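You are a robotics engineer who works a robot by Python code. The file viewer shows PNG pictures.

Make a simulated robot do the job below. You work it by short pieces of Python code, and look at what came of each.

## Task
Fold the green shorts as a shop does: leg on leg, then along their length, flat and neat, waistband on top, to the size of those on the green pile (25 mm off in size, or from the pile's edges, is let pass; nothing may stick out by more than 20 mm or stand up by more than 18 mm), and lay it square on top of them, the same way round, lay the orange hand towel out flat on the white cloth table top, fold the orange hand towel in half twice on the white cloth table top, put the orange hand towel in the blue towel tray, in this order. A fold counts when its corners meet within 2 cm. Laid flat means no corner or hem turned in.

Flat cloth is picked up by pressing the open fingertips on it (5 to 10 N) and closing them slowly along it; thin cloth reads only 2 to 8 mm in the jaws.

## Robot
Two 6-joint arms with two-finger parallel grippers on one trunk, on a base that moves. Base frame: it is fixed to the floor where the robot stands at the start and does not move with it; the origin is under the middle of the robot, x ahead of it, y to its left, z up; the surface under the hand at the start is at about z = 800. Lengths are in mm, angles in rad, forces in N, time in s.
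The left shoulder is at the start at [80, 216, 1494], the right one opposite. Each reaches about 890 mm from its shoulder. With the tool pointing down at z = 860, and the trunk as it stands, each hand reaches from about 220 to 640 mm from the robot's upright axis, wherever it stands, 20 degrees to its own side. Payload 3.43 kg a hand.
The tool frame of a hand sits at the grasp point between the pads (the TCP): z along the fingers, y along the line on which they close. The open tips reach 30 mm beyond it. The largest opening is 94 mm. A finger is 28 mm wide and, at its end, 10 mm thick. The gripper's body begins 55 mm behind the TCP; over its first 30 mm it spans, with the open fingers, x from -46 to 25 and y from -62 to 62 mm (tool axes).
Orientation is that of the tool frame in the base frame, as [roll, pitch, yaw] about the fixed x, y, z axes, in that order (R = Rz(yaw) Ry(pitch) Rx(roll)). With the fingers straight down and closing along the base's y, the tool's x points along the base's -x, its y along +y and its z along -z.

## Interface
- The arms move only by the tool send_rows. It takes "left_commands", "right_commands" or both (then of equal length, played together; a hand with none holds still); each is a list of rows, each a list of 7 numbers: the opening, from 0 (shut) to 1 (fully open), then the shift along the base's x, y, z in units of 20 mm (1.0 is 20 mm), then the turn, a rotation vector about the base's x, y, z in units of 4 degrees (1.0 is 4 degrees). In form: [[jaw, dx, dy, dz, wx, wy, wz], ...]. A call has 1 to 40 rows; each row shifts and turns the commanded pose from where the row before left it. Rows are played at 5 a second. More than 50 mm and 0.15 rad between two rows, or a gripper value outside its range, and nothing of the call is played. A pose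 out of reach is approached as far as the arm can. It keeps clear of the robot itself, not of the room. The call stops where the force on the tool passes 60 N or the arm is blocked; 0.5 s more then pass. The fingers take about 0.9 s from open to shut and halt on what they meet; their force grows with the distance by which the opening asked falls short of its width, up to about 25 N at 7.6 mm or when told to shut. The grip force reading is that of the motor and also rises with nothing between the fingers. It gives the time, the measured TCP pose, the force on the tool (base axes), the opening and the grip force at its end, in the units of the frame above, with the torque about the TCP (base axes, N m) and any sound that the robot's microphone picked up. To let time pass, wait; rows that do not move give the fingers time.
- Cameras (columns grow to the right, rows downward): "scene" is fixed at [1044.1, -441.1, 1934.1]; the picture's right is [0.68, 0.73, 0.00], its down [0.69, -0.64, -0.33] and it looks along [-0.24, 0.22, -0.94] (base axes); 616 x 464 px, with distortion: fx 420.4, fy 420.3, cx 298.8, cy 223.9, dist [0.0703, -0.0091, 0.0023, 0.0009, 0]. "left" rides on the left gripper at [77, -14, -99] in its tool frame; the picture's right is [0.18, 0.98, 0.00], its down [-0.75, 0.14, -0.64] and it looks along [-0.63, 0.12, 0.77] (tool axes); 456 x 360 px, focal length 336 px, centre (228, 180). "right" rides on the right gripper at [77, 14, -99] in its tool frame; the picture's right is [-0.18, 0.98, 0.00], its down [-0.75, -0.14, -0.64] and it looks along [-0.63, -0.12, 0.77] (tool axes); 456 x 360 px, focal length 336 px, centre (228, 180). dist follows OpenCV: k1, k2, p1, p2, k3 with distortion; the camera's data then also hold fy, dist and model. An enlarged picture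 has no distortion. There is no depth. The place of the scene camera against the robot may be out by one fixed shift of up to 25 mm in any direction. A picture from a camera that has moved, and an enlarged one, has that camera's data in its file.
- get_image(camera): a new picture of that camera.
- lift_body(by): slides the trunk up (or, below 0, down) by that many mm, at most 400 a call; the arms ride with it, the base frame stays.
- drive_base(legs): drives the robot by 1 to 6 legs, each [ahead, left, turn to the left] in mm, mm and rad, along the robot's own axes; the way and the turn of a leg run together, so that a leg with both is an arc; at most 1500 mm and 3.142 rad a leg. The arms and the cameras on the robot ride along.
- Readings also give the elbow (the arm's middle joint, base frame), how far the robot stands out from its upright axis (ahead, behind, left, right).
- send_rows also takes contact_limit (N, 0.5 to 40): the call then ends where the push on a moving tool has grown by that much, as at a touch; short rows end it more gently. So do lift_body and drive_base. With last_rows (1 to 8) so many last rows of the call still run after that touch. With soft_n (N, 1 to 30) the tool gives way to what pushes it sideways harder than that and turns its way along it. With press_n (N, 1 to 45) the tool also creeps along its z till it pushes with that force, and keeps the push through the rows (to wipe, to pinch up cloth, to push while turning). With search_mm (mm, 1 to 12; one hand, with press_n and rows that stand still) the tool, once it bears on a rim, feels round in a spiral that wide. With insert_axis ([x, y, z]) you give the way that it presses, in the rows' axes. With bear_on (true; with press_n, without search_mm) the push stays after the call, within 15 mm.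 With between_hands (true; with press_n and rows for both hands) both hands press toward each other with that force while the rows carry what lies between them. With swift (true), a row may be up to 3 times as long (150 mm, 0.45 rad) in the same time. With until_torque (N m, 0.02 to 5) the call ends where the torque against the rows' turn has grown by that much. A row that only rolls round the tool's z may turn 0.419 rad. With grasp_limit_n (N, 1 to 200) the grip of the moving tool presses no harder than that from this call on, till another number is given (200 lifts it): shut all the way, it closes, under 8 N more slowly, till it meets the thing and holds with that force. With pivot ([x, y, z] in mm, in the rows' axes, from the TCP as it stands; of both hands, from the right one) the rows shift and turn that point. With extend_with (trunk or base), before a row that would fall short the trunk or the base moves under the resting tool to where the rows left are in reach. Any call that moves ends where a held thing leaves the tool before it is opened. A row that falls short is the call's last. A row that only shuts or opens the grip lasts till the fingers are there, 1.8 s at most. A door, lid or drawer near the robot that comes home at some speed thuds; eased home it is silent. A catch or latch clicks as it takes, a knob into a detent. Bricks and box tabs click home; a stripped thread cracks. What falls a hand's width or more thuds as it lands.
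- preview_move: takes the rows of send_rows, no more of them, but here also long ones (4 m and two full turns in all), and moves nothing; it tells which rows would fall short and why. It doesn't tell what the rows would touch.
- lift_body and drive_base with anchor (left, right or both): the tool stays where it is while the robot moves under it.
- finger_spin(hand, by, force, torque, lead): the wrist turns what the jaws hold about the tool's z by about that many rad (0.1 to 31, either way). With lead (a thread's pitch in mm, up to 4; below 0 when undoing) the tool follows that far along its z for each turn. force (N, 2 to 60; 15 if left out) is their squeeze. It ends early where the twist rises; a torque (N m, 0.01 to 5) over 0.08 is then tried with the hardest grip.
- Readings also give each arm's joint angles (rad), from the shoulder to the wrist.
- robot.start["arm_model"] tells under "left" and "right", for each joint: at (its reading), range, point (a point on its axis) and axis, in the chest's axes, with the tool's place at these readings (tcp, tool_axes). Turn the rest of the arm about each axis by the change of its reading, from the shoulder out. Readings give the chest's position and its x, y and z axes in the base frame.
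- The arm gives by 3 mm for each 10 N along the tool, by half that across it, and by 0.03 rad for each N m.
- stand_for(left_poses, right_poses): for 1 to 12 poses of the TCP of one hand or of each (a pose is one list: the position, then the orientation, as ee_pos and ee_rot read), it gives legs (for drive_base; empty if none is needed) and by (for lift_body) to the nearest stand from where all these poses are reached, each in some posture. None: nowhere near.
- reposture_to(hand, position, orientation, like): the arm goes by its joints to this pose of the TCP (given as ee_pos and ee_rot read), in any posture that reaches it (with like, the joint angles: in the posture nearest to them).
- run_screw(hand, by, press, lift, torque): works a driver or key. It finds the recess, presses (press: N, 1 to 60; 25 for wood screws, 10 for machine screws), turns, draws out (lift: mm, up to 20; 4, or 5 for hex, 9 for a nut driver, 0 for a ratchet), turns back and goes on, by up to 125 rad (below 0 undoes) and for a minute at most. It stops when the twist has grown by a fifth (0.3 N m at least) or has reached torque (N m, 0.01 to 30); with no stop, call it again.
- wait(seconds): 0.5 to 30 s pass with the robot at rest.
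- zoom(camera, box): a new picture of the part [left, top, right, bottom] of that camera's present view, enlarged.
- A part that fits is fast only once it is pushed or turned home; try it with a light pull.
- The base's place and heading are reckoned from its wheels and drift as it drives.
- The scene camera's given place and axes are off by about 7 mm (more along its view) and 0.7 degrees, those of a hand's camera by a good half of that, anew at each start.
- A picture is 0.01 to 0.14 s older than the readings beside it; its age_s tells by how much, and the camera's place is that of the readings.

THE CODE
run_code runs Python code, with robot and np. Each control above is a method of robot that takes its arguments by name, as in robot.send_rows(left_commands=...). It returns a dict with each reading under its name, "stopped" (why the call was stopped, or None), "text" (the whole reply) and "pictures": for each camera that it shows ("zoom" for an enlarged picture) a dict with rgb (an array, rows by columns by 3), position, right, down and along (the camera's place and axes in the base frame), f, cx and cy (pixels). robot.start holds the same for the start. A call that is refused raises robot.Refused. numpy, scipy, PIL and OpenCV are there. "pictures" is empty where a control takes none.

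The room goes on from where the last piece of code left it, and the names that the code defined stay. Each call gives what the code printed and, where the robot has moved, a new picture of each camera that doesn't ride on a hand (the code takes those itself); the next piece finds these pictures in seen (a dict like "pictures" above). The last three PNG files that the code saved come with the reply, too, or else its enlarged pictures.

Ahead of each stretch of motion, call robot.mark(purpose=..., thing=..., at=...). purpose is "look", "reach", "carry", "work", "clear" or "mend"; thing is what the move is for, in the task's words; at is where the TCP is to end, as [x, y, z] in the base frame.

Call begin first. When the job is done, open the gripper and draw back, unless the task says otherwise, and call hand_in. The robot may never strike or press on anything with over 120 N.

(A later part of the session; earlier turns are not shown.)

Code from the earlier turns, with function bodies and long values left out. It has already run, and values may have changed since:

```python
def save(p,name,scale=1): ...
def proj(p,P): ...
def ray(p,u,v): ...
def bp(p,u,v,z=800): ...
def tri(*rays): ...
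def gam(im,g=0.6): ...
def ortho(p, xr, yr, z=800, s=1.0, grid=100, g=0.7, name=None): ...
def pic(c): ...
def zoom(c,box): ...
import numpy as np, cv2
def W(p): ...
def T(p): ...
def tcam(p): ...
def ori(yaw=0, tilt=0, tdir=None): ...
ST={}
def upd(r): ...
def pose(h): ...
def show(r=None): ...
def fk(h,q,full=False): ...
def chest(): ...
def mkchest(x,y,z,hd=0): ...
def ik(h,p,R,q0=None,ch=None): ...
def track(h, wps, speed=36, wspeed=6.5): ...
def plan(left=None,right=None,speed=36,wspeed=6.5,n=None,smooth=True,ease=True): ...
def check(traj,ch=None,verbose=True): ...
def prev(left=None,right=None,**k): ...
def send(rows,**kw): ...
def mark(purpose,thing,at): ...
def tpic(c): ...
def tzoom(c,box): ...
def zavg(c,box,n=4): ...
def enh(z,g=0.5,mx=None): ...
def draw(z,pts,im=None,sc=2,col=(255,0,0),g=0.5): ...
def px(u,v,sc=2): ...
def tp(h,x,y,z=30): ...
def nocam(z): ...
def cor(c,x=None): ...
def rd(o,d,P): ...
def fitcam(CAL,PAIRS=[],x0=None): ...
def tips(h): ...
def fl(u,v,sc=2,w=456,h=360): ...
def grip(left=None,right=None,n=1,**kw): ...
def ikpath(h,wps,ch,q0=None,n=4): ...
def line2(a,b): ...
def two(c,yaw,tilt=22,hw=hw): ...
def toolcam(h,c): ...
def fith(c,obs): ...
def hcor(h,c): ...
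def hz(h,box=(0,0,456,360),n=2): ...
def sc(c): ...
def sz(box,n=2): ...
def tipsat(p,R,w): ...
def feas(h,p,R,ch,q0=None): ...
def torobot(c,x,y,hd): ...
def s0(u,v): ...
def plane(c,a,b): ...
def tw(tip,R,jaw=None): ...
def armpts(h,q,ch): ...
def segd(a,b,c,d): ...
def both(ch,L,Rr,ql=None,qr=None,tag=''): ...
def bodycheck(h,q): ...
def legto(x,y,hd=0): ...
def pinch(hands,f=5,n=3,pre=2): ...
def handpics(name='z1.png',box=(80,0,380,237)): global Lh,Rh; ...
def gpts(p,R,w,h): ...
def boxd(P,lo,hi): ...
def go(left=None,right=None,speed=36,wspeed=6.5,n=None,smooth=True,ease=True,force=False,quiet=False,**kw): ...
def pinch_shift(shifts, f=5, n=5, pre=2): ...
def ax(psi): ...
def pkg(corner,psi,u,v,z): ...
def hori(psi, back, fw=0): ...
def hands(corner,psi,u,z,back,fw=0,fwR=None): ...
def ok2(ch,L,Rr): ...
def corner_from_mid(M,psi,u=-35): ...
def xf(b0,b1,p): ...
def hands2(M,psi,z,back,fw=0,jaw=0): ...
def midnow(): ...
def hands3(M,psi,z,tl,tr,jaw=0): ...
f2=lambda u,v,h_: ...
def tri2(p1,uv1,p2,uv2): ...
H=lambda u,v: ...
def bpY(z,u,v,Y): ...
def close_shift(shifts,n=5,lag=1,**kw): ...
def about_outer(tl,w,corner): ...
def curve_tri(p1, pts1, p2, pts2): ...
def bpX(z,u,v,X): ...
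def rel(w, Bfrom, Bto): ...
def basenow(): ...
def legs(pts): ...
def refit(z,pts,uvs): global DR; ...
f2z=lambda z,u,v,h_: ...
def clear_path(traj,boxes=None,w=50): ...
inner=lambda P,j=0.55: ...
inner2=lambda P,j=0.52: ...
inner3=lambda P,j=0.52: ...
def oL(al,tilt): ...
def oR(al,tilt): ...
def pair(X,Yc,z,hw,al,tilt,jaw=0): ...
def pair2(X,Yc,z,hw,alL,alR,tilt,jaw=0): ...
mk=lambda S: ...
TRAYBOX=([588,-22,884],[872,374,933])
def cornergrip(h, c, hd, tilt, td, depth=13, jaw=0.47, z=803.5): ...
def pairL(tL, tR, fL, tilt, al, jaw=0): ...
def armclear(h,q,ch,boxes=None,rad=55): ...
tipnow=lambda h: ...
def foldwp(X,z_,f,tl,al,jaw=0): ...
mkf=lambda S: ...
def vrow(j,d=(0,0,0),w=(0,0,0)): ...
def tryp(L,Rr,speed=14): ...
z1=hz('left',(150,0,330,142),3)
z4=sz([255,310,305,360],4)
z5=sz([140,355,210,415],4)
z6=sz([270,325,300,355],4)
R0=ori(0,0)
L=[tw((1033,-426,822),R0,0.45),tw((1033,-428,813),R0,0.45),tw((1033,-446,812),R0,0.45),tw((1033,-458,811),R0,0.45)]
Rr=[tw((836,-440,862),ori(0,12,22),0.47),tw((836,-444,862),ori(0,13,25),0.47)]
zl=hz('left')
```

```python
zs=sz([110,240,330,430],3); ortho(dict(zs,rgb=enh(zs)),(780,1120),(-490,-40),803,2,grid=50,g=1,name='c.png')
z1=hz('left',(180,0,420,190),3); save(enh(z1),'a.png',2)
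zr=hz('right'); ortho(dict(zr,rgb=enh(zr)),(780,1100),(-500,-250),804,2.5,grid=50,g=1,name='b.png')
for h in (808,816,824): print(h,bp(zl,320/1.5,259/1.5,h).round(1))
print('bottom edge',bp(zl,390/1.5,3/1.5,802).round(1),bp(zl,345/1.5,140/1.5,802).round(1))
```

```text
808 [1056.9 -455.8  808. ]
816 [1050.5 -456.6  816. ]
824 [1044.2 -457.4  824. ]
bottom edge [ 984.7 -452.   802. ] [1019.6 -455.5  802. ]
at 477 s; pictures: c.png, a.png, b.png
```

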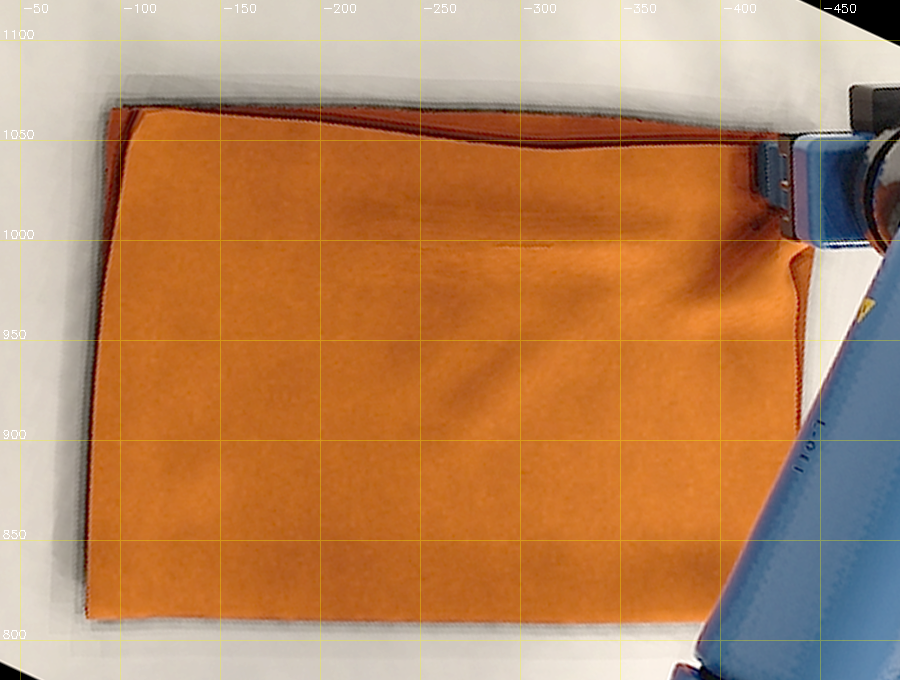

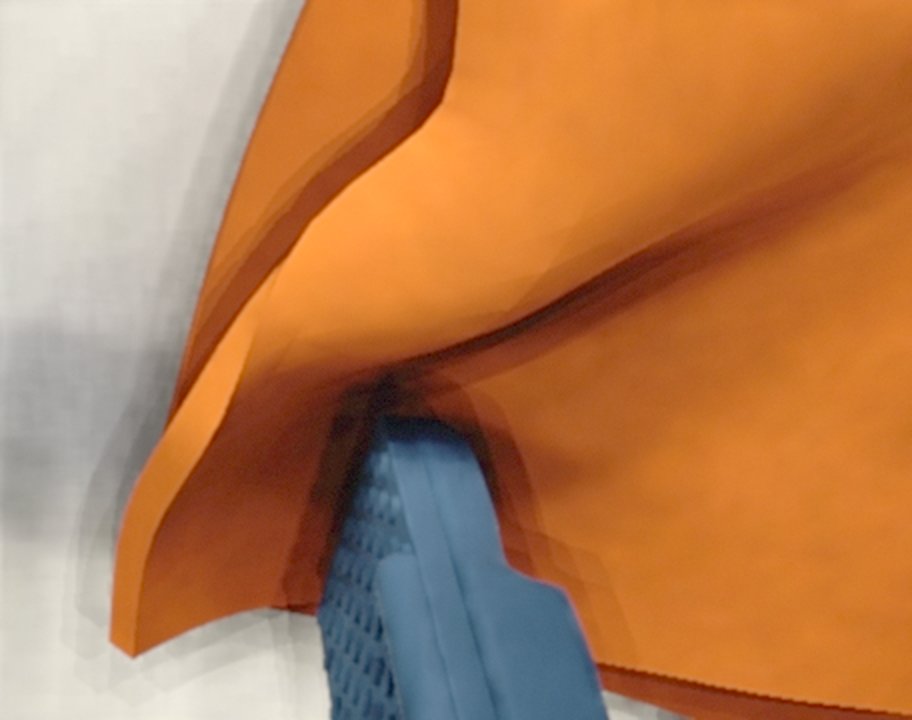

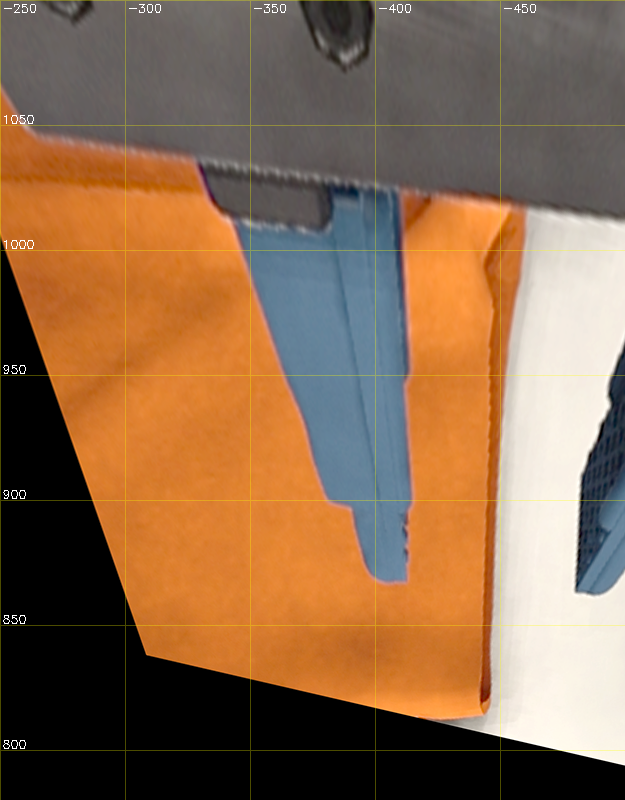

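```python
mark('mend','orange hand towel: top layer at the far left corner',(1040,-122,860))
RL=ori(0,4,-90)
L=[tw((1035,-456,826),ori(0,0),0.45),tw((1037,-420,858),ori(0,0),0.42),tw((1040,-190,860),ori(0,3,-90),0.36),tw((1040,-124,832),RL,0.34)]
r=go(left=L,speed=34)
zl=hz('left'); save(enh(zl),'a.png',1.5)
ortho(dict(zl,rgb=enh(zl)),(990,1100),(-170,-60),805,6,grid=10,g=1,name='b.png')
zs=sz([110,240,330,430],3); ortho(dict(zs,rgb=enh(zs)),(780,1120),(-490,-40),803,2,grid=50,g=1,name='c.png')
```

```text
left [1038.8 -121.7  861.5] z [ 0.   -0.07 -1.  ] yaw -0.1 w 31.9 gf 0.0 F [ 0.5 -0.6 -0.8] q [0.682, 0.599, 0.0, 1.229, 0.068, -1.831, -0.096]
right [ 827.2 -447.   895.7] z [ 0.2   0.09 -0.97] yaw 0.5 w 44.2 gf 0.0 F [ 0.3  0.3 -0.4] q [-0.696, 0.564, 0.0, 1.384, 0.066, -1.731, 0.141]
base [ 307. -305.] -32.4 chest z 1300.0 t 479.9
at 480 s; pictures: scene, a.png, b.png, c.png
```

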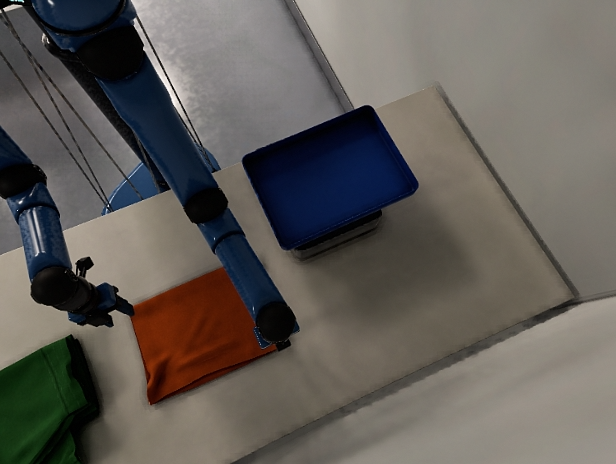

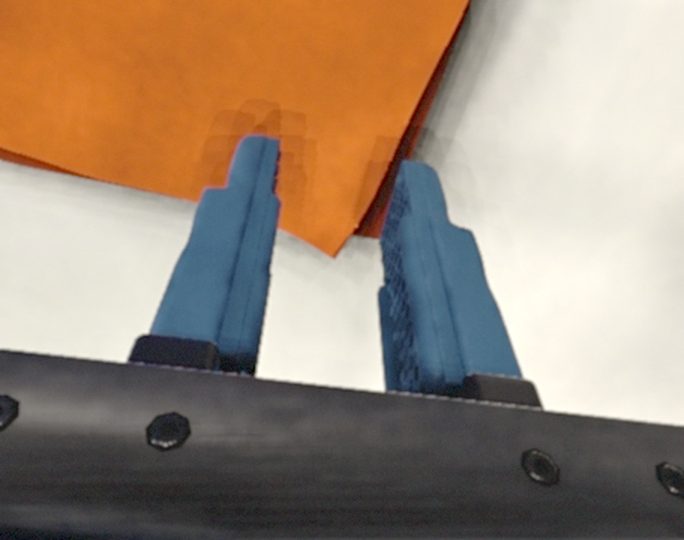

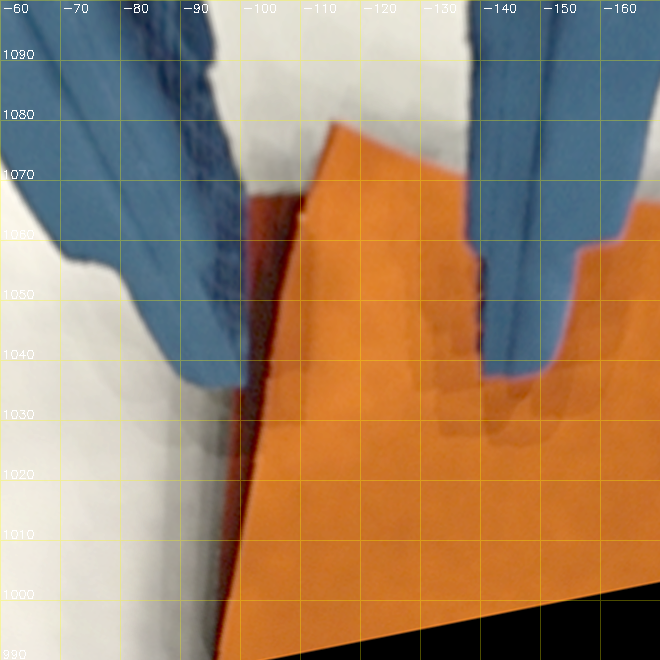

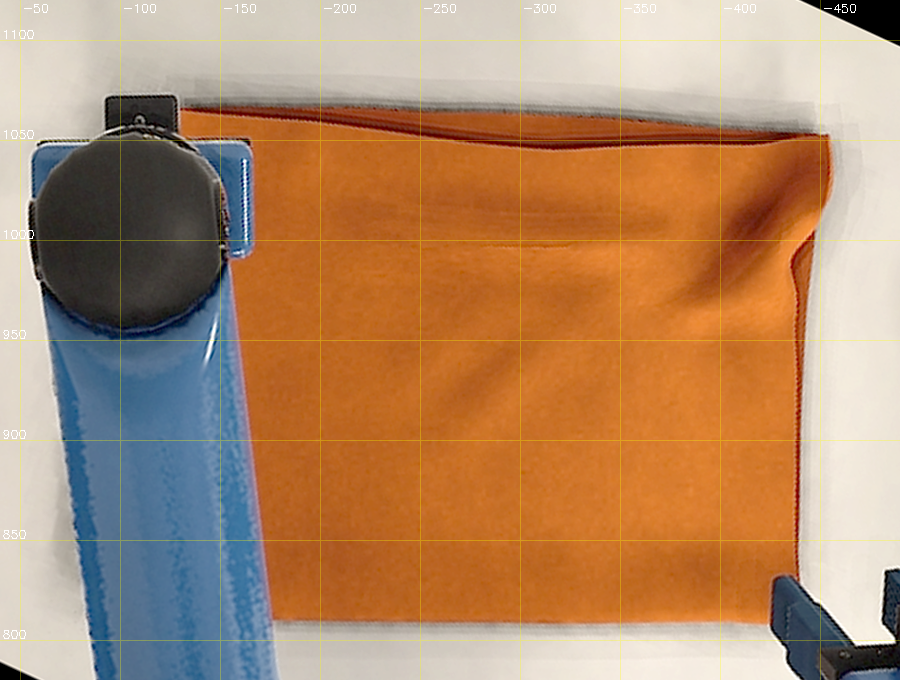

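```python
ch=chest(); ql=np.array(ST['left_joint angles']); qr=np.array(ST['right_joint angles'])
for th in (30,40,45):
    w=tw((1050,-110,820),ori(0,th,-90))
    q,_=both(ch,w[:2],pose('right'),ql,qr,f'lean {th}')
    print('   arm clear',armclear('left',q,ch),'hand-tray',boxd(gpts(w[0],w[1],26,'left'),*TRAYBOX),'lowest',gpts(w[0],w[1],26,'left')[:,2].min())
z1=hz('left',(170,40,350,182),3); save(enh(z1),'a.png',2)
print(zl['position'])
```

```text
lean 30 L 0 [ 0.88  0.73  0.86  0.5  -1.74 -0.26] R 0 [-0.7   0.56  1.39  0.07 -1.73  0.14] gap 369 elbow z 1055 1013
   arm clear 55 hand-tray 82.46173492333548 lowest 808.5
lean 40 L 0 [ 0.93  0.81  0.63  0.65 -1.7  -0.36] R 0 [-0.7   0.56  1.39  0.07 -1.73  0.14] gap 383 elbow z 1077 1013
   arm clear 56 hand-tray 81.0 lowest 805.2158849772096
lean 45 L 0 [ 0.95  0.89  0.42  0.72 -1.65 -0.45] R 0 [-0.7   0.56  1.39  0.07 -1.73  0.14] gap 392 elbow z 1102 1013
   arm clear 63 hand-tray 81.0 lowest 803.7365440327094
[ 964.4575254  -123.92333289  951.56221046]
at 480 s; pictures: a.png
```

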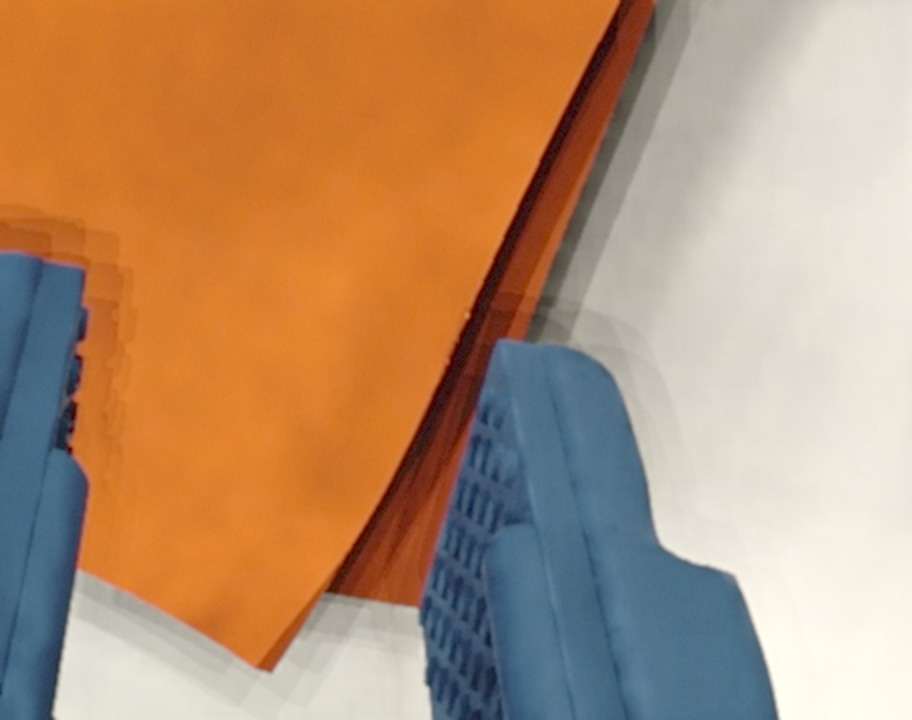

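```python
mark('reach','orange hand towel: top layer at the far left corner',(1050,-87,844))
R40=ori(0,40,-90)
r=go(left=[tw((1046,-110,838),ori(0,22,-90),0.34),tw((1050,-104,821.5),R40,0.34)],speed=14,wspeed=6)
print(tipnow('left'))
zl=hz('left'); z1=hz('left',(150,40,370,214),3); save(enh(z1),'a.png',2)
pA=np.array([1065,-117,825]); 
print(proj(z1,pA)*2)
```

```text
left [1049.5  -86.2  845.7] z [-0.   -0.64 -0.77] yaw 0.2 w 32.2 gf 0.0 F [0.1 0.3 0.3] q [0.939, 0.819, 0.0, 0.628, 0.651, -1.707, -0.36]
right [ 827.2 -447.   895.6] z [ 0.2   0.09 -0.97] yaw 0.5 w 44.2 gf 0.1 F [-0.7  0.4 -0.6] q [-0.696, 0.564, 0.0, 1.384, 0.066, -1.731, 0.141]
base [ 307. -305.] -32.4 chest z 1298.6 t 482.0
[1049.42852234 -105.51236061  822.72766137]
[154.93665902 461.34904881]
at 482 s; pictures: scene, a.png
```

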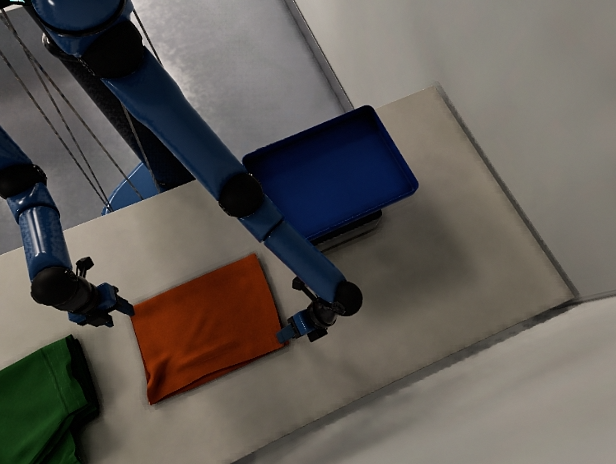

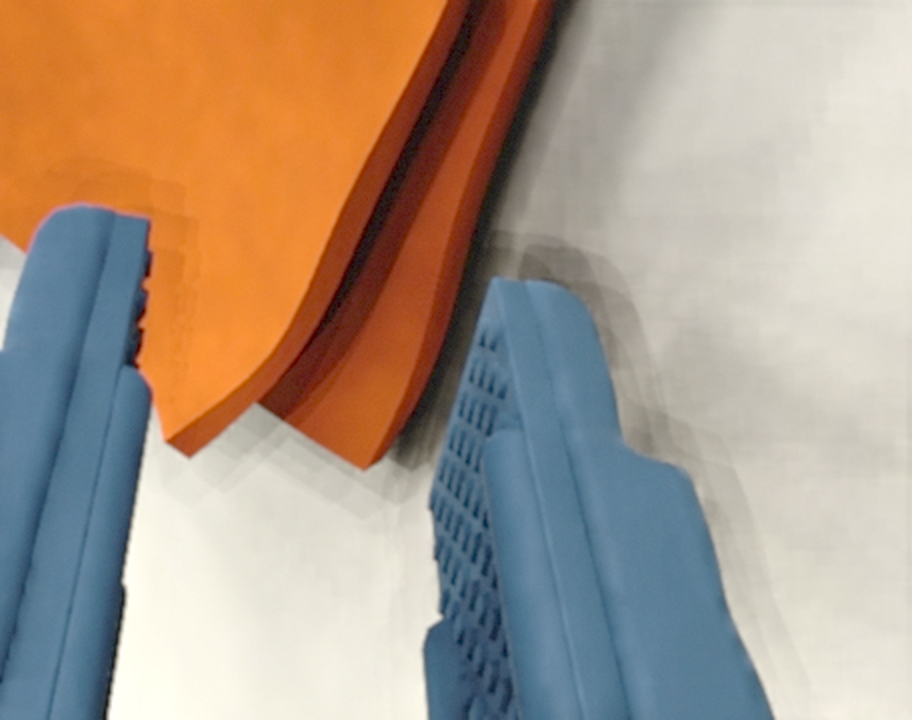

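```python
def tri_rays(o1,d1,o2,d2):
    d1=d1/np.linalg.norm(d1); d2=d2/np.linalg.norm(d2)
    t=np.linalg.lstsq(np.stack([d1,-d2],1),o2-o1,rcond=None)[0]
    a=o1+t[0]*d1; b=o2+t[1]*d2; return ((a+b)/2).round(1),np.linalg.norm(a-b).round(1)
o1=np.array([964.5,-123.9,951.6])
print('TL top surf',tri_rays(o1,np.array([1080,-115.8,805])-o1,*ray(z1,165/2,440/2)))
print('TL bottom surf',tri_rays(o1,np.array([1080.3,-114.8,805])-o1,*ray(z1,190/2,457/2)))
print('edge @1040 top surf',tri_rays(o1,np.array([1040,-104.8,805])-o1,*ray(z1,338/2,215/2)))
for h in (804,808): print('BL',h,bp(z1,365/2,469/2,h).round(1),'edge',bp(z1,450/2,270/2,h).round(1))
for (u,v) in ((493,280),(430,495),(150,220)):
    print('finger px ray at X=1036/1063',bpX(z1,u/2,v/2,1035.5 if v<400 else 1063.4).round(1))
for (u,v) in ((190,457),(300,350),(355,240),(400,160)):
    print((u,v),[bp(z1,u/2,v/2,h).round(1) for h in (808,814)])
```

```text
TL top surf (array([1063.5, -117. ,  824.3]), np.float64(2.0))
TL bottom surf (array([1066.5, -115.9,  821. ]), np.float64(1.9))
edge @1040 top surf (array([1033.7, -106.3,  816.2]), np.float64(1.0))
BL 804 [1066.8 -103.5  804. ] edge [1039.2  -99.6  804. ]
BL 808 [1063.6 -101.1  808. ] edge [1037.   -97.3  808. ]
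finger px ray at X=1036/1063 [1035.5  -92.3  808.3]
finger px ray at X=1036/1063 [1063.4  -93.4  805.9]
finger px ray at X=1036/1063 [1035.5 -117.6  829.7]
(190, 457) [array([1077. , -126.1,  808. ]), array([1071.6, -121.2,  814. ])]
(300, 350) [array([1054.5, -113. ,  808. ]), array([1050.2, -108.8,  814. ])]
(355, 240) [array([1039.2, -109.1,  808. ]), array([1035.8, -105.1,  814. ])]
(400, 160) [array([1029.1, -105.9,  808. ]), array([1026.3, -102.1,  814. ])]
at 482 s; pictures: none, as the robot has not moved
```

```python
mark('mend','orange hand towel: grip the top-left corner',(1052,-98,837))
t0=tipnow('left')
r=go(left=[tw((1051,-116,823.6),R40,0.34),tw((1052,-129.5,823.8),R40,0.34)],speed=8,quiet=True)
z1=hz('left',(150,40,370,214),2); save(enh(z1),'a.png',2)
r=close_shift({'left':[0,11.0,-9.2]},n=5,lag=1,grasp_limit_n=6)
print(tipnow('left'))
z1=hz('left',(150,40,370,214),2); save(enh(z1),'b.png',2)
zs=sz([110,240,330,430],3); ortho(dict(zs,rgb=enh(zs)),(780,1120),(-490,-40),803,2,grid=50,g=1,name='c.png')
```

```text
left [1051.1  -97.8  835.9] z [ 0.   -0.65 -0.76] yaw 0.1 w 3.5 gf 13.3 F [0.5 0.5 0.5] q [0.92, 0.819, 0.0, 0.595, 0.658, -1.669, -0.368]
right [ 827.2 -447.   895.7] z [ 0.2   0.09 -0.97] yaw 0.5 w 44.2 gf 0.0 F [ 0.3  0.2 -0.8] q [-0.696, 0.564, 0.0, 1.384, 0.066, -1.731, 0.141]
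base [ 307. -305.] -32.4 chest z 1298.6 t 485.3
[1051.09060876 -117.22657971  813.02431584]
at 485 s; pictures: scene, a.png, b.png, c.png
```

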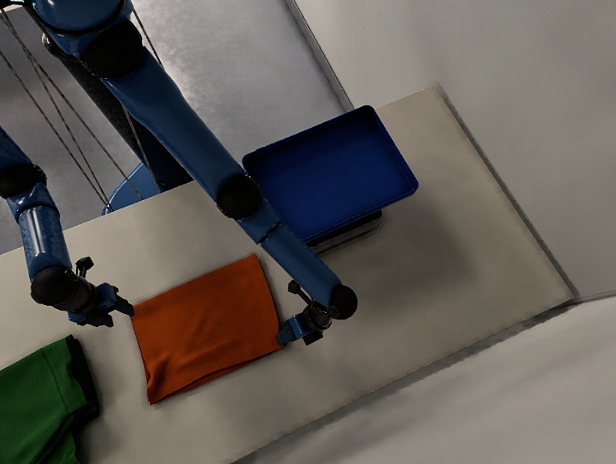

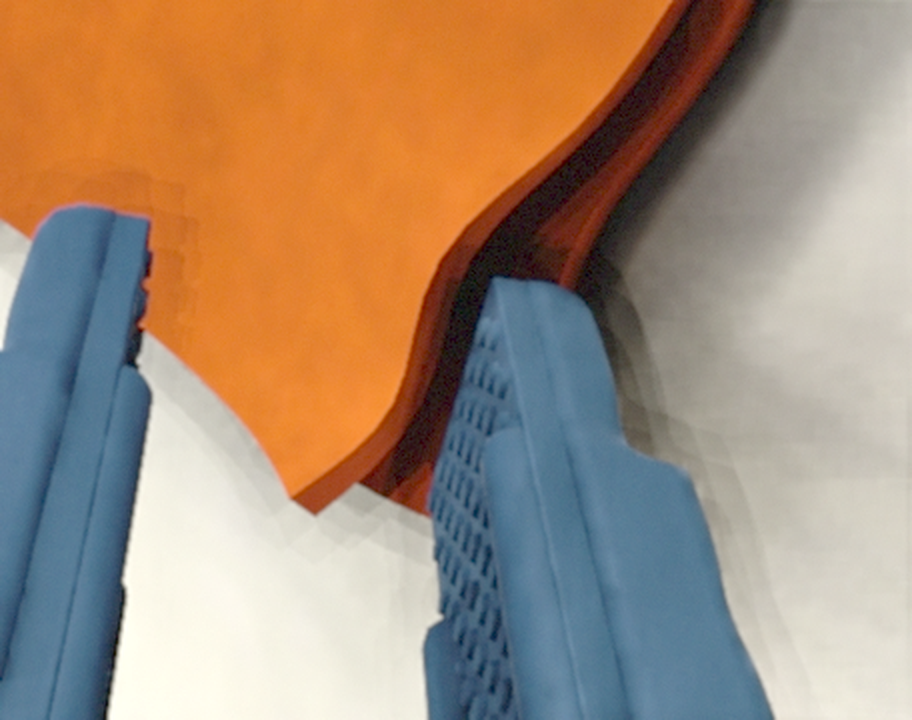

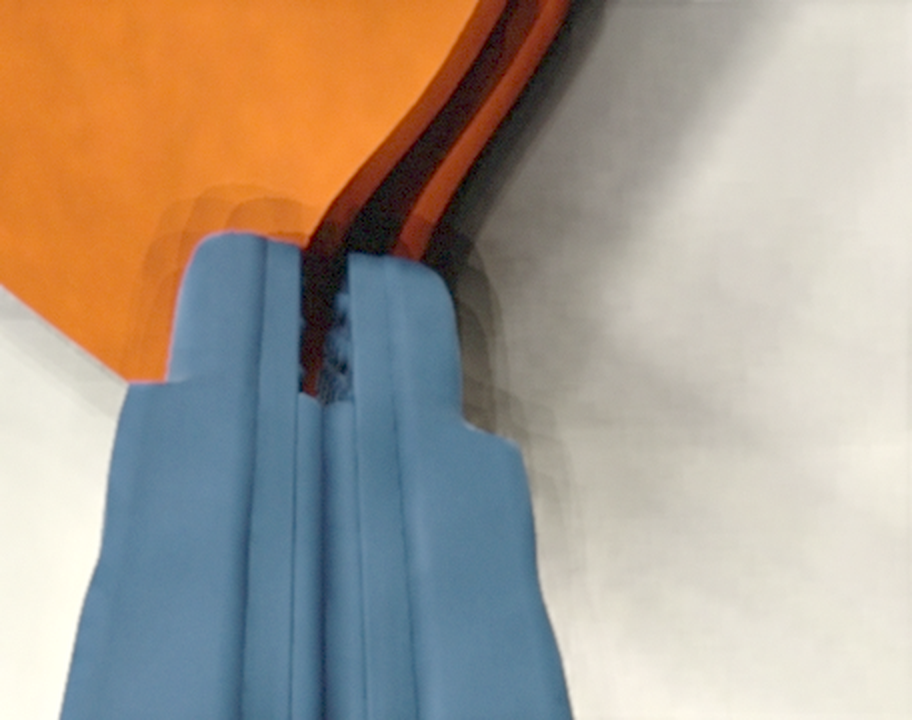

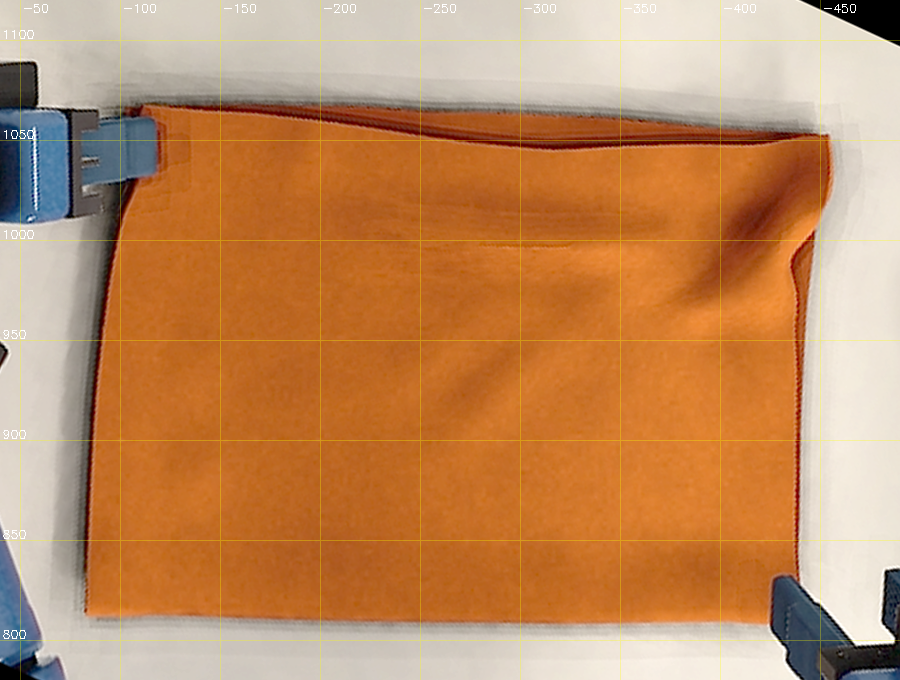

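```python
mark('mend','orange hand towel: draw the top layer to the left',(1051,-80,844))
r=go(left=[tw((1051,-113,822),R40,0),tw((1051,-100,823),R40,0)],speed=6)
print(tipnow('left'))
z1=hz('left',(150,40,370,214),2); save(enh(z1),'b.png',2)
zs=sz([110,240,330,430],3); ortho(dict(zs,rgb=enh(zs)),(780,1120),(-490,-40),803,2,grid=50,g=1,name='c.png')
z6=sz([260,320,310,360],4); save(enh(z6),'a.png',1.5)
```

```text
left [1051.9  -82.4  846.5] z [ 0.   -0.64 -0.77] yaw -0.3 w 3.1 gf 5.8 F [-0.1 -0.3  0.1] q [0.944, 0.833, 0.0, 0.607, 0.648, -1.7, -0.374]
right [ 827.2 -447.   895.7] z [ 0.2   0.09 -0.97] yaw 0.5 w 44.2 gf 0.0 F [ 0.2  0.4 -0.4] q [-0.696, 0.564, 0.0, 1.384, 0.066, -1.731, 0.141]
base [ 307. -305.] -32.4 chest z 1298.6 t 486.8
[1051.89751943 -101.59945248  823.48911907]
at 487 s; pictures: scene, b.png, c.png, a.png
```

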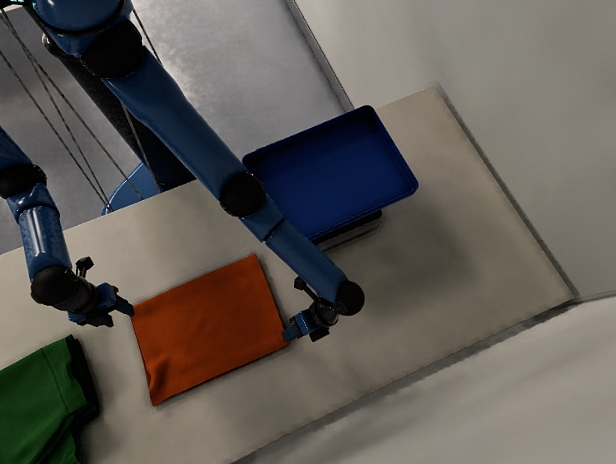

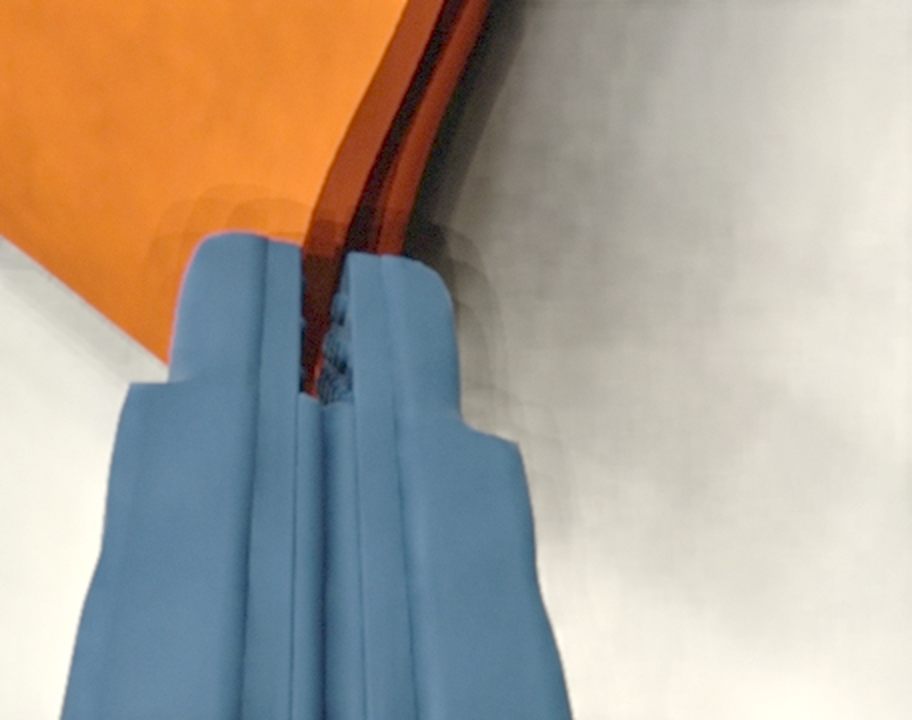

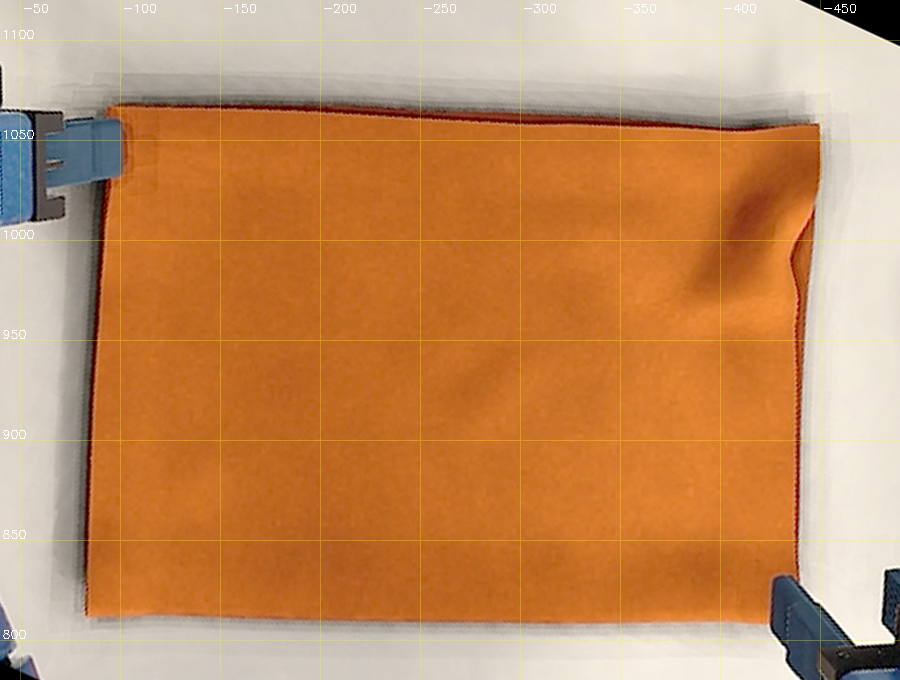

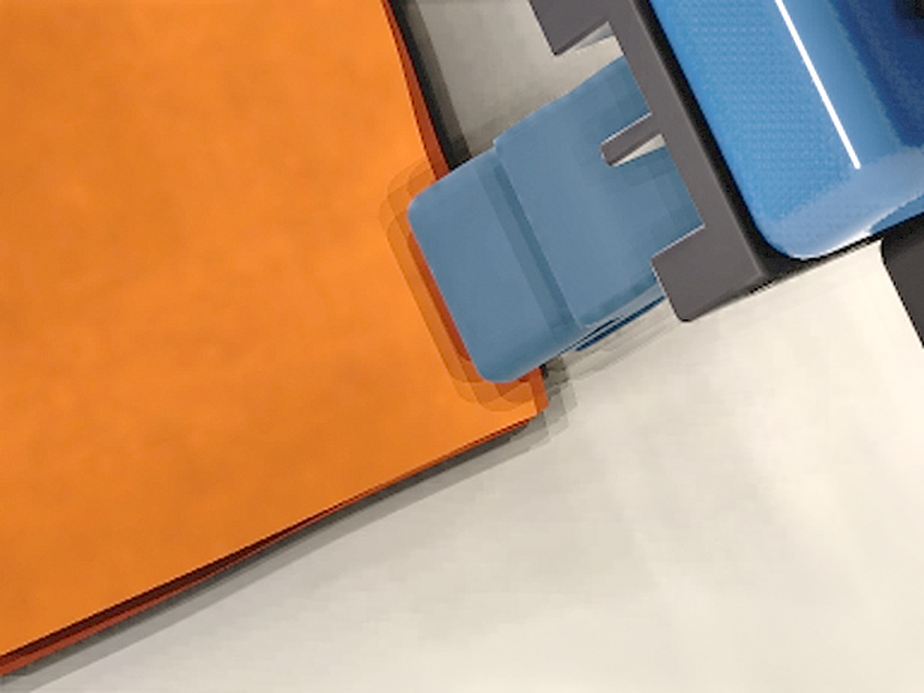

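```python
mark('clear','orange hand towel',(1051,-70,870))
r=go(left=[tw((1051,-98,815),R40,0)],speed=6,quiet=True)
r=go(left=[tw((1051,-101,818),R40,0.10),tw((1051,-101,821),R40,0.2),tw((1051,-92,824),R40,0.24),tw((1050,-88,842),ori(0,34,-90),0.3)],speed=7,grasp_limit_n=200)
z1=hz('left',(100,20,370,233),2); save(enh(z1),'b.png',2)
zs=sz([110,240,330,430],3); ortho(dict(zs,rgb=enh(zs)),(780,1120),(-490,-40),803,2,grid=50,g=1,name='c.png')
z6=sz([260,320,310,360],4); save(enh(z6),'a.png',1.5)
```

```text
left [1051.4  -72.4  866.4] z [ 0.   -0.56 -0.83] yaw 0.5 w 28.3 gf 0.0 F [ 0.3 -0.4  0.2] q [0.934, 0.782, 0.0, 0.805, 0.571, -1.78, -0.288]
right [ 827.2 -447.   895.7] z [ 0.2   0.09 -0.97] yaw 0.5 w 44.2 gf 0.0 F [ 0.1  0.6 -0.5] q [-0.696, 0.564, 0.0, 1.384, 0.066, -1.731, 0.141]
base [ 307. -305.] -32.4 chest z 1298.6 t 489.4
at 489 s; pictures: scene, b.png, c.png, a.png
```

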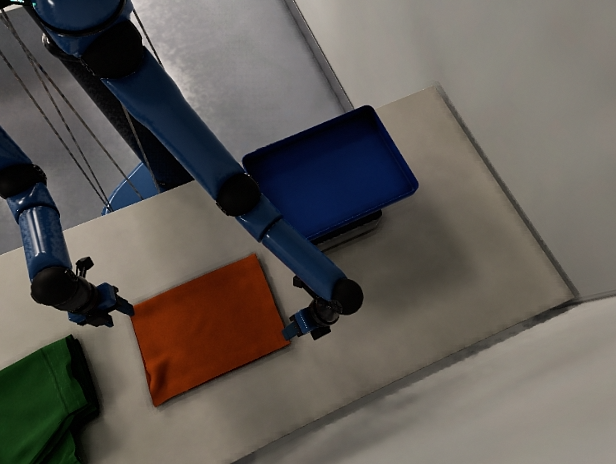

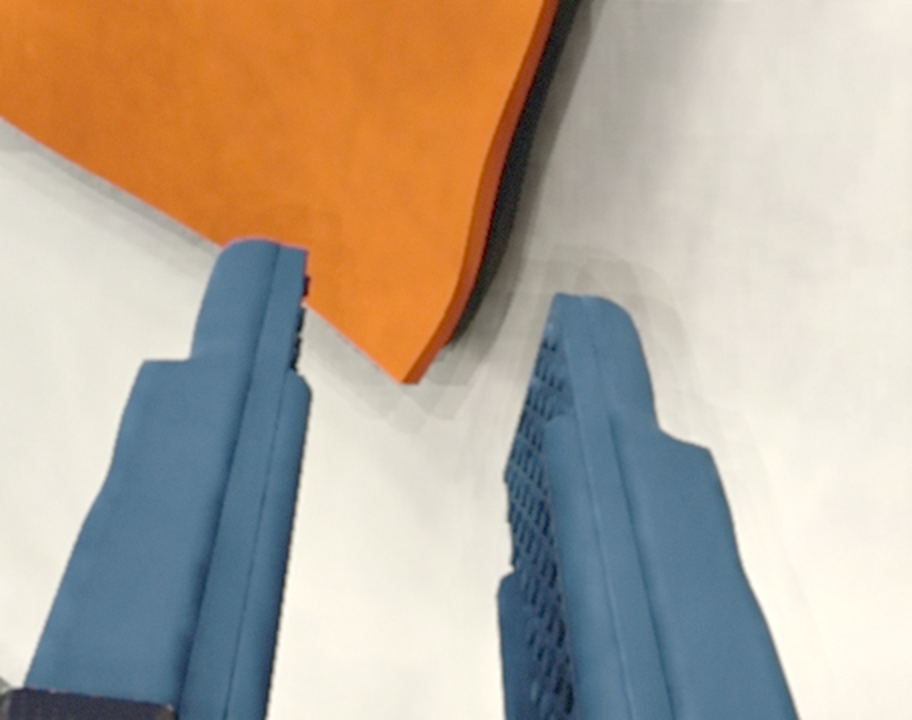

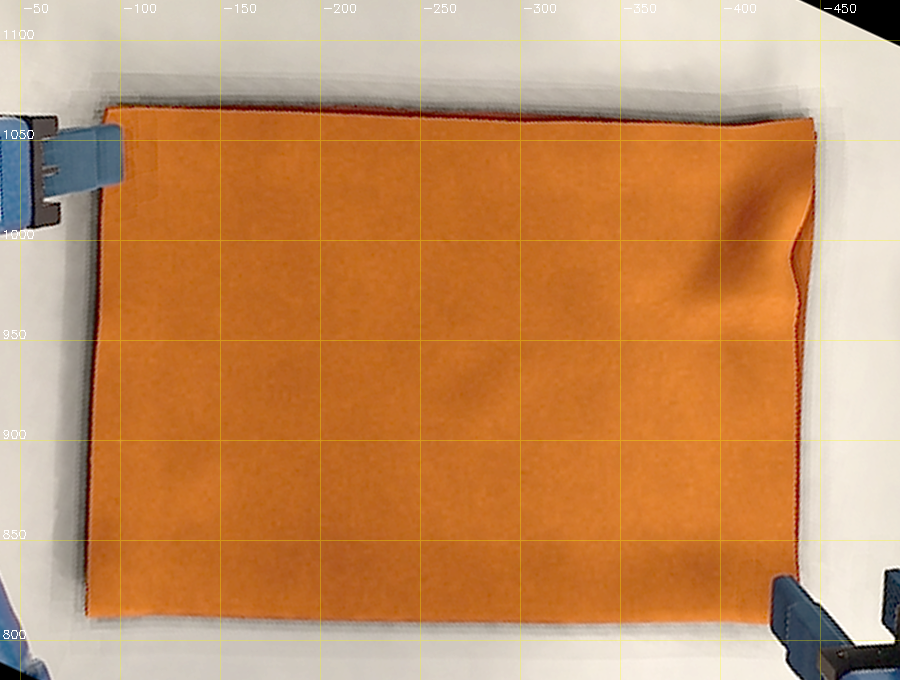

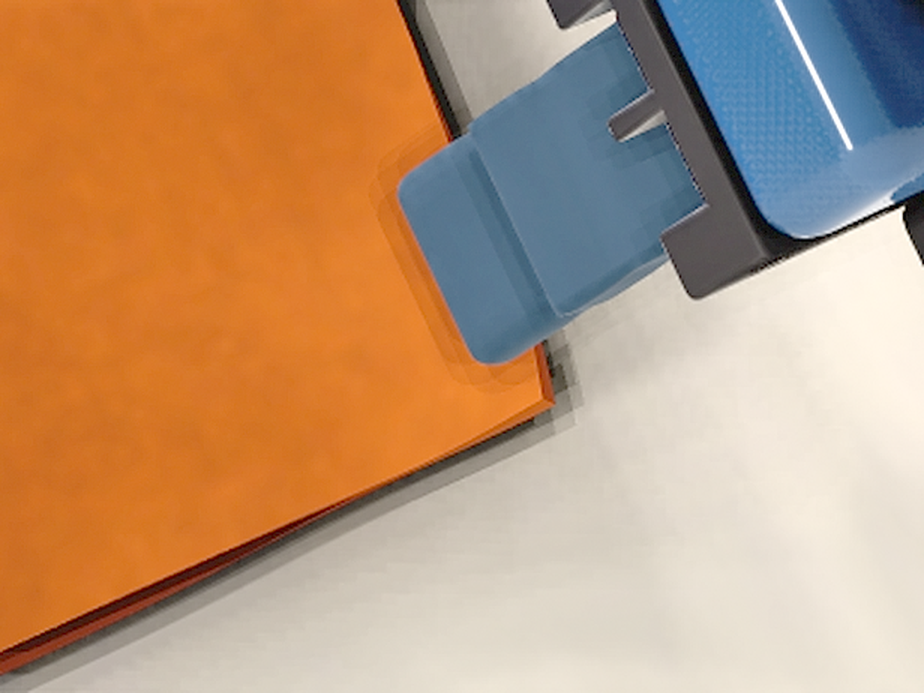

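```python
ch=chest(); ql=np.array(ST['left_joint angles']); qr=np.array(ST['right_joint angles'])
B0=basenow(); print(B0)
def o2(fw,sc,yaw=0):  # forward lean, scoop toward +Y (deg)
    return ori(yaw,np.hypot(fw,sc),np.degrees(np.arctan2(sc,fw)))
def chk(ch,Lt,RL_,Rt,RR_,tag):
    global ql,qr
    L=tw(Lt,RL_); Rr=tw(Rt,RR_)
    ql,qr=both(ch,L[:2],Rr[:2],ql,qr,tag)
    camL=L[0]+L[1]@np.array([77,-14,-99])
    print('     clear',armclear('left',ql,ch),armclear('right',qr,ch),'hands',round(boxd(gpts(L[0],L[1],30,'left'),*TRAYBOX)),round(boxd(gpts(Rr[0],Rr[1],30,'right'),*TRAYBOX)),'camL in R',(Rr[1].T@(camL-Rr[0])).round())
chk(ch,(1036,-440,805),o2(0,10),(842,-432,805),o2(7,11),'pinch')
chk(ch,(1036,-425,806),o2(0,10),(842,-417,806),o2(7,11),'shut')
chk(ch,(1036,-365,900),o2(2,0),(842,-357,900),o2(10,8),'lift')
for by,hd in ((-120,-32.4),(-90,-32.4)):
    c1=mkchest(307,by,1299,hd); d=by+305
    chk(c1,(1036,-365+d,900),o2(2,0),(842,-357+d,900),o2(10,8),f'driven {by}')
    chk(c1,(1039,-160,870),o2(0,-20),(844,-155,870),o2(8,0),'mid')
    chk(c1,(1041,-128,828),o2(0,-35),(845,-120,828),o2(8,0),'lay')
    chk(c1,(1041,-128,828),o2(0,-35),(845,-120,828),o2(8,-8),'lay2')
```

```text
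(np.float64(307.3500001968221), np.float64(-304.92541281272935), np.float64(-32.40053954615635))
pinch L 0 [ 0.05  1.03  0.32 -0.15 -1.44  0.55] R 0 [-0.67  0.62  1.09  0.18 -1.57  0.11] gap 127 elbow z 1143 1026
     clear 310 411 hands 397 365 camL in R [-132.  -21.  -86.]
shut L 0 [ 0.07  0.93  0.53 -0.15 -1.54  0.51] R 0 [-0.69  0.63  1.08  0.18 -1.56  0.13] gap 114 elbow z 1111 1028
     clear 287 396 hands 383 350 camL in R [-132.  -21.  -86.]
lift L 0 [ 0.22  0.72  1.24 -0.01 -1.92  0.35] R 0 [-0.82  0.68  1.29  0.09 -1.76  0.28] gap 90 elbow z 1050 1041
     clear 209 362 hands 316 290 camL in R [-133.   -6.  -77.]
driven -120 L 0 [ 0.21  0.71  1.24 -0.01 -1.92  0.35] R 0 [-0.82  0.67  1.31  0.09 -1.77  0.28] gap 91 elbow z 1050 1038
     clear 72 211 hands 174 114 camL in R [-133.   -6.  -77.]
mid L 0 [ 0.39  0.63  1.25  0.35 -1.8   0.27] R 0 [-0.9   0.73  1.12 -0.05 -1.71  0.32] gap 113 elbow z 1029 1053
     clear 41 161 hands 124 73 camL in R [-134.   26.  -78.]
lay L 0 [ 0.54  0.59  1.11  0.61 -1.66  0.09] R 0 [-0.95  0.77  0.91 -0.05 -1.55  0.38] gap 133 elbow z 1018 1064
     clear 30 106 hands 75 36 camL in R [-134.   55.  -66.]
lay2 L 0 [ 0.54  0.59  1.11  0.61 -1.66  0.09] R 0 [-1.    0.83  0.79 -0.19 -1.55  0.43] gap 105 elbow z 1018 1081
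     clear 30 86 hands 75 21 camL in R [-134.   39.  -73.]
driven -90 L 0 [ 0.21  0.71  1.24 -0.01 -1.92  0.35] R 0 [-0.82  0.67  1.31  0.09 -1.77  0.28] gap 91 elbow z 1050 1038
     clear 64 188 hands 155 89 camL in R [-133.   -6.  -77.]
mid L 0 [ 0.33  0.65  1.21  0.35 -1.77  0.32] R 0 [-0.85  0.7   1.17 -0.04 -1.73  0.27] gap 124 elbow z 1034 1045
     clear 46 161 hands 124 73 camL in R [-134.   26.  -78.]
lay L 0 [ 0.49  0.59  1.1   0.61 -1.62  0.13] R 0 [-0.9   0.72  0.99 -0.05 -1.58  0.33] gap 144 elbow z 1019 1052
     clear 31 106 hands 75 36 camL in R [-134.   55.  -66.]
lay2 L 0 [ 0.49  0.59  1.1   0.61 -1.62  0.13] R 0 [-0.96  0.77  0.9  -0.18 -1.59  0.38] gap 117 elbow z 1019 1065
     clear 31 86 hands 75 21 camL in R [-134.   39.  -73.]
at 489 s; pictures: none, as the robot has not moved
```

```python
mark('reach','orange hand towel: right edge, for the second fold',(1034,-446,861))
RLp=o2(2,10); RRp=o2(7,11)
L=[tw((1046,-150,868),o2(1,-20),0.36),tw((1038,-360,870),o2(2,4),0.46),tw((1035,-440,832),RLp,0.48)]
Rr=[tw((837,-441,858),o2(11,7),0.48),tw((840,-436,848),o2(8,10),0.48),tw((842,-433,830),RRp,0.48)]
r=go(left=L,right=Rr,speed=36)
zl=hz('left'); zr=hz('right')
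save(enh(zl),'a.png',1.5); save(enh(zr),'b.png',1.5)
a=ortho(dict(zl,rgb=enh(zl)),(980,1090),(-490,-380),803,4.5,grid=10,g=1)
b=ortho(dict(zr,rgb=enh(zr)),(790,900),(-490,-380),803,4.5,grid=10,g=1)
save(np.hstack([a,b]),'c.png')
print(tipnow('left'),tipnow('right'),zl['position'],zr['position'])
```

```text
left [1033.4 -443.7  860.2] z [ 0.03  0.18 -0.98] yaw 0.1 w 47.2 gf 0.1 F [-0.2  0.6  0.6] q [0.044, 0.881, 0.0, 0.698, -0.176, -1.642, 0.52]
right [ 838.6 -437.2  858.8] z [ 0.12  0.19 -0.98] yaw 0.6 w 45.1 gf 0.1 F [ 0.   1.2 -0.8] q [-0.672, 0.625, 0.0, 1.162, 0.176, -1.646, 0.124]
base [ 307. -305.] -32.4 chest z 1298.6 t 492.6
[1034.39087609 -438.24271377  830.7267108 ] [ 842.23414488 -431.61915519  829.53827484] [ 956.45140647 -469.47590447  945.86315488] [ 751.60842657 -442.65826205  952.89892669]
at 493 s; pictures: scene, a.png, b.png, c.png
```

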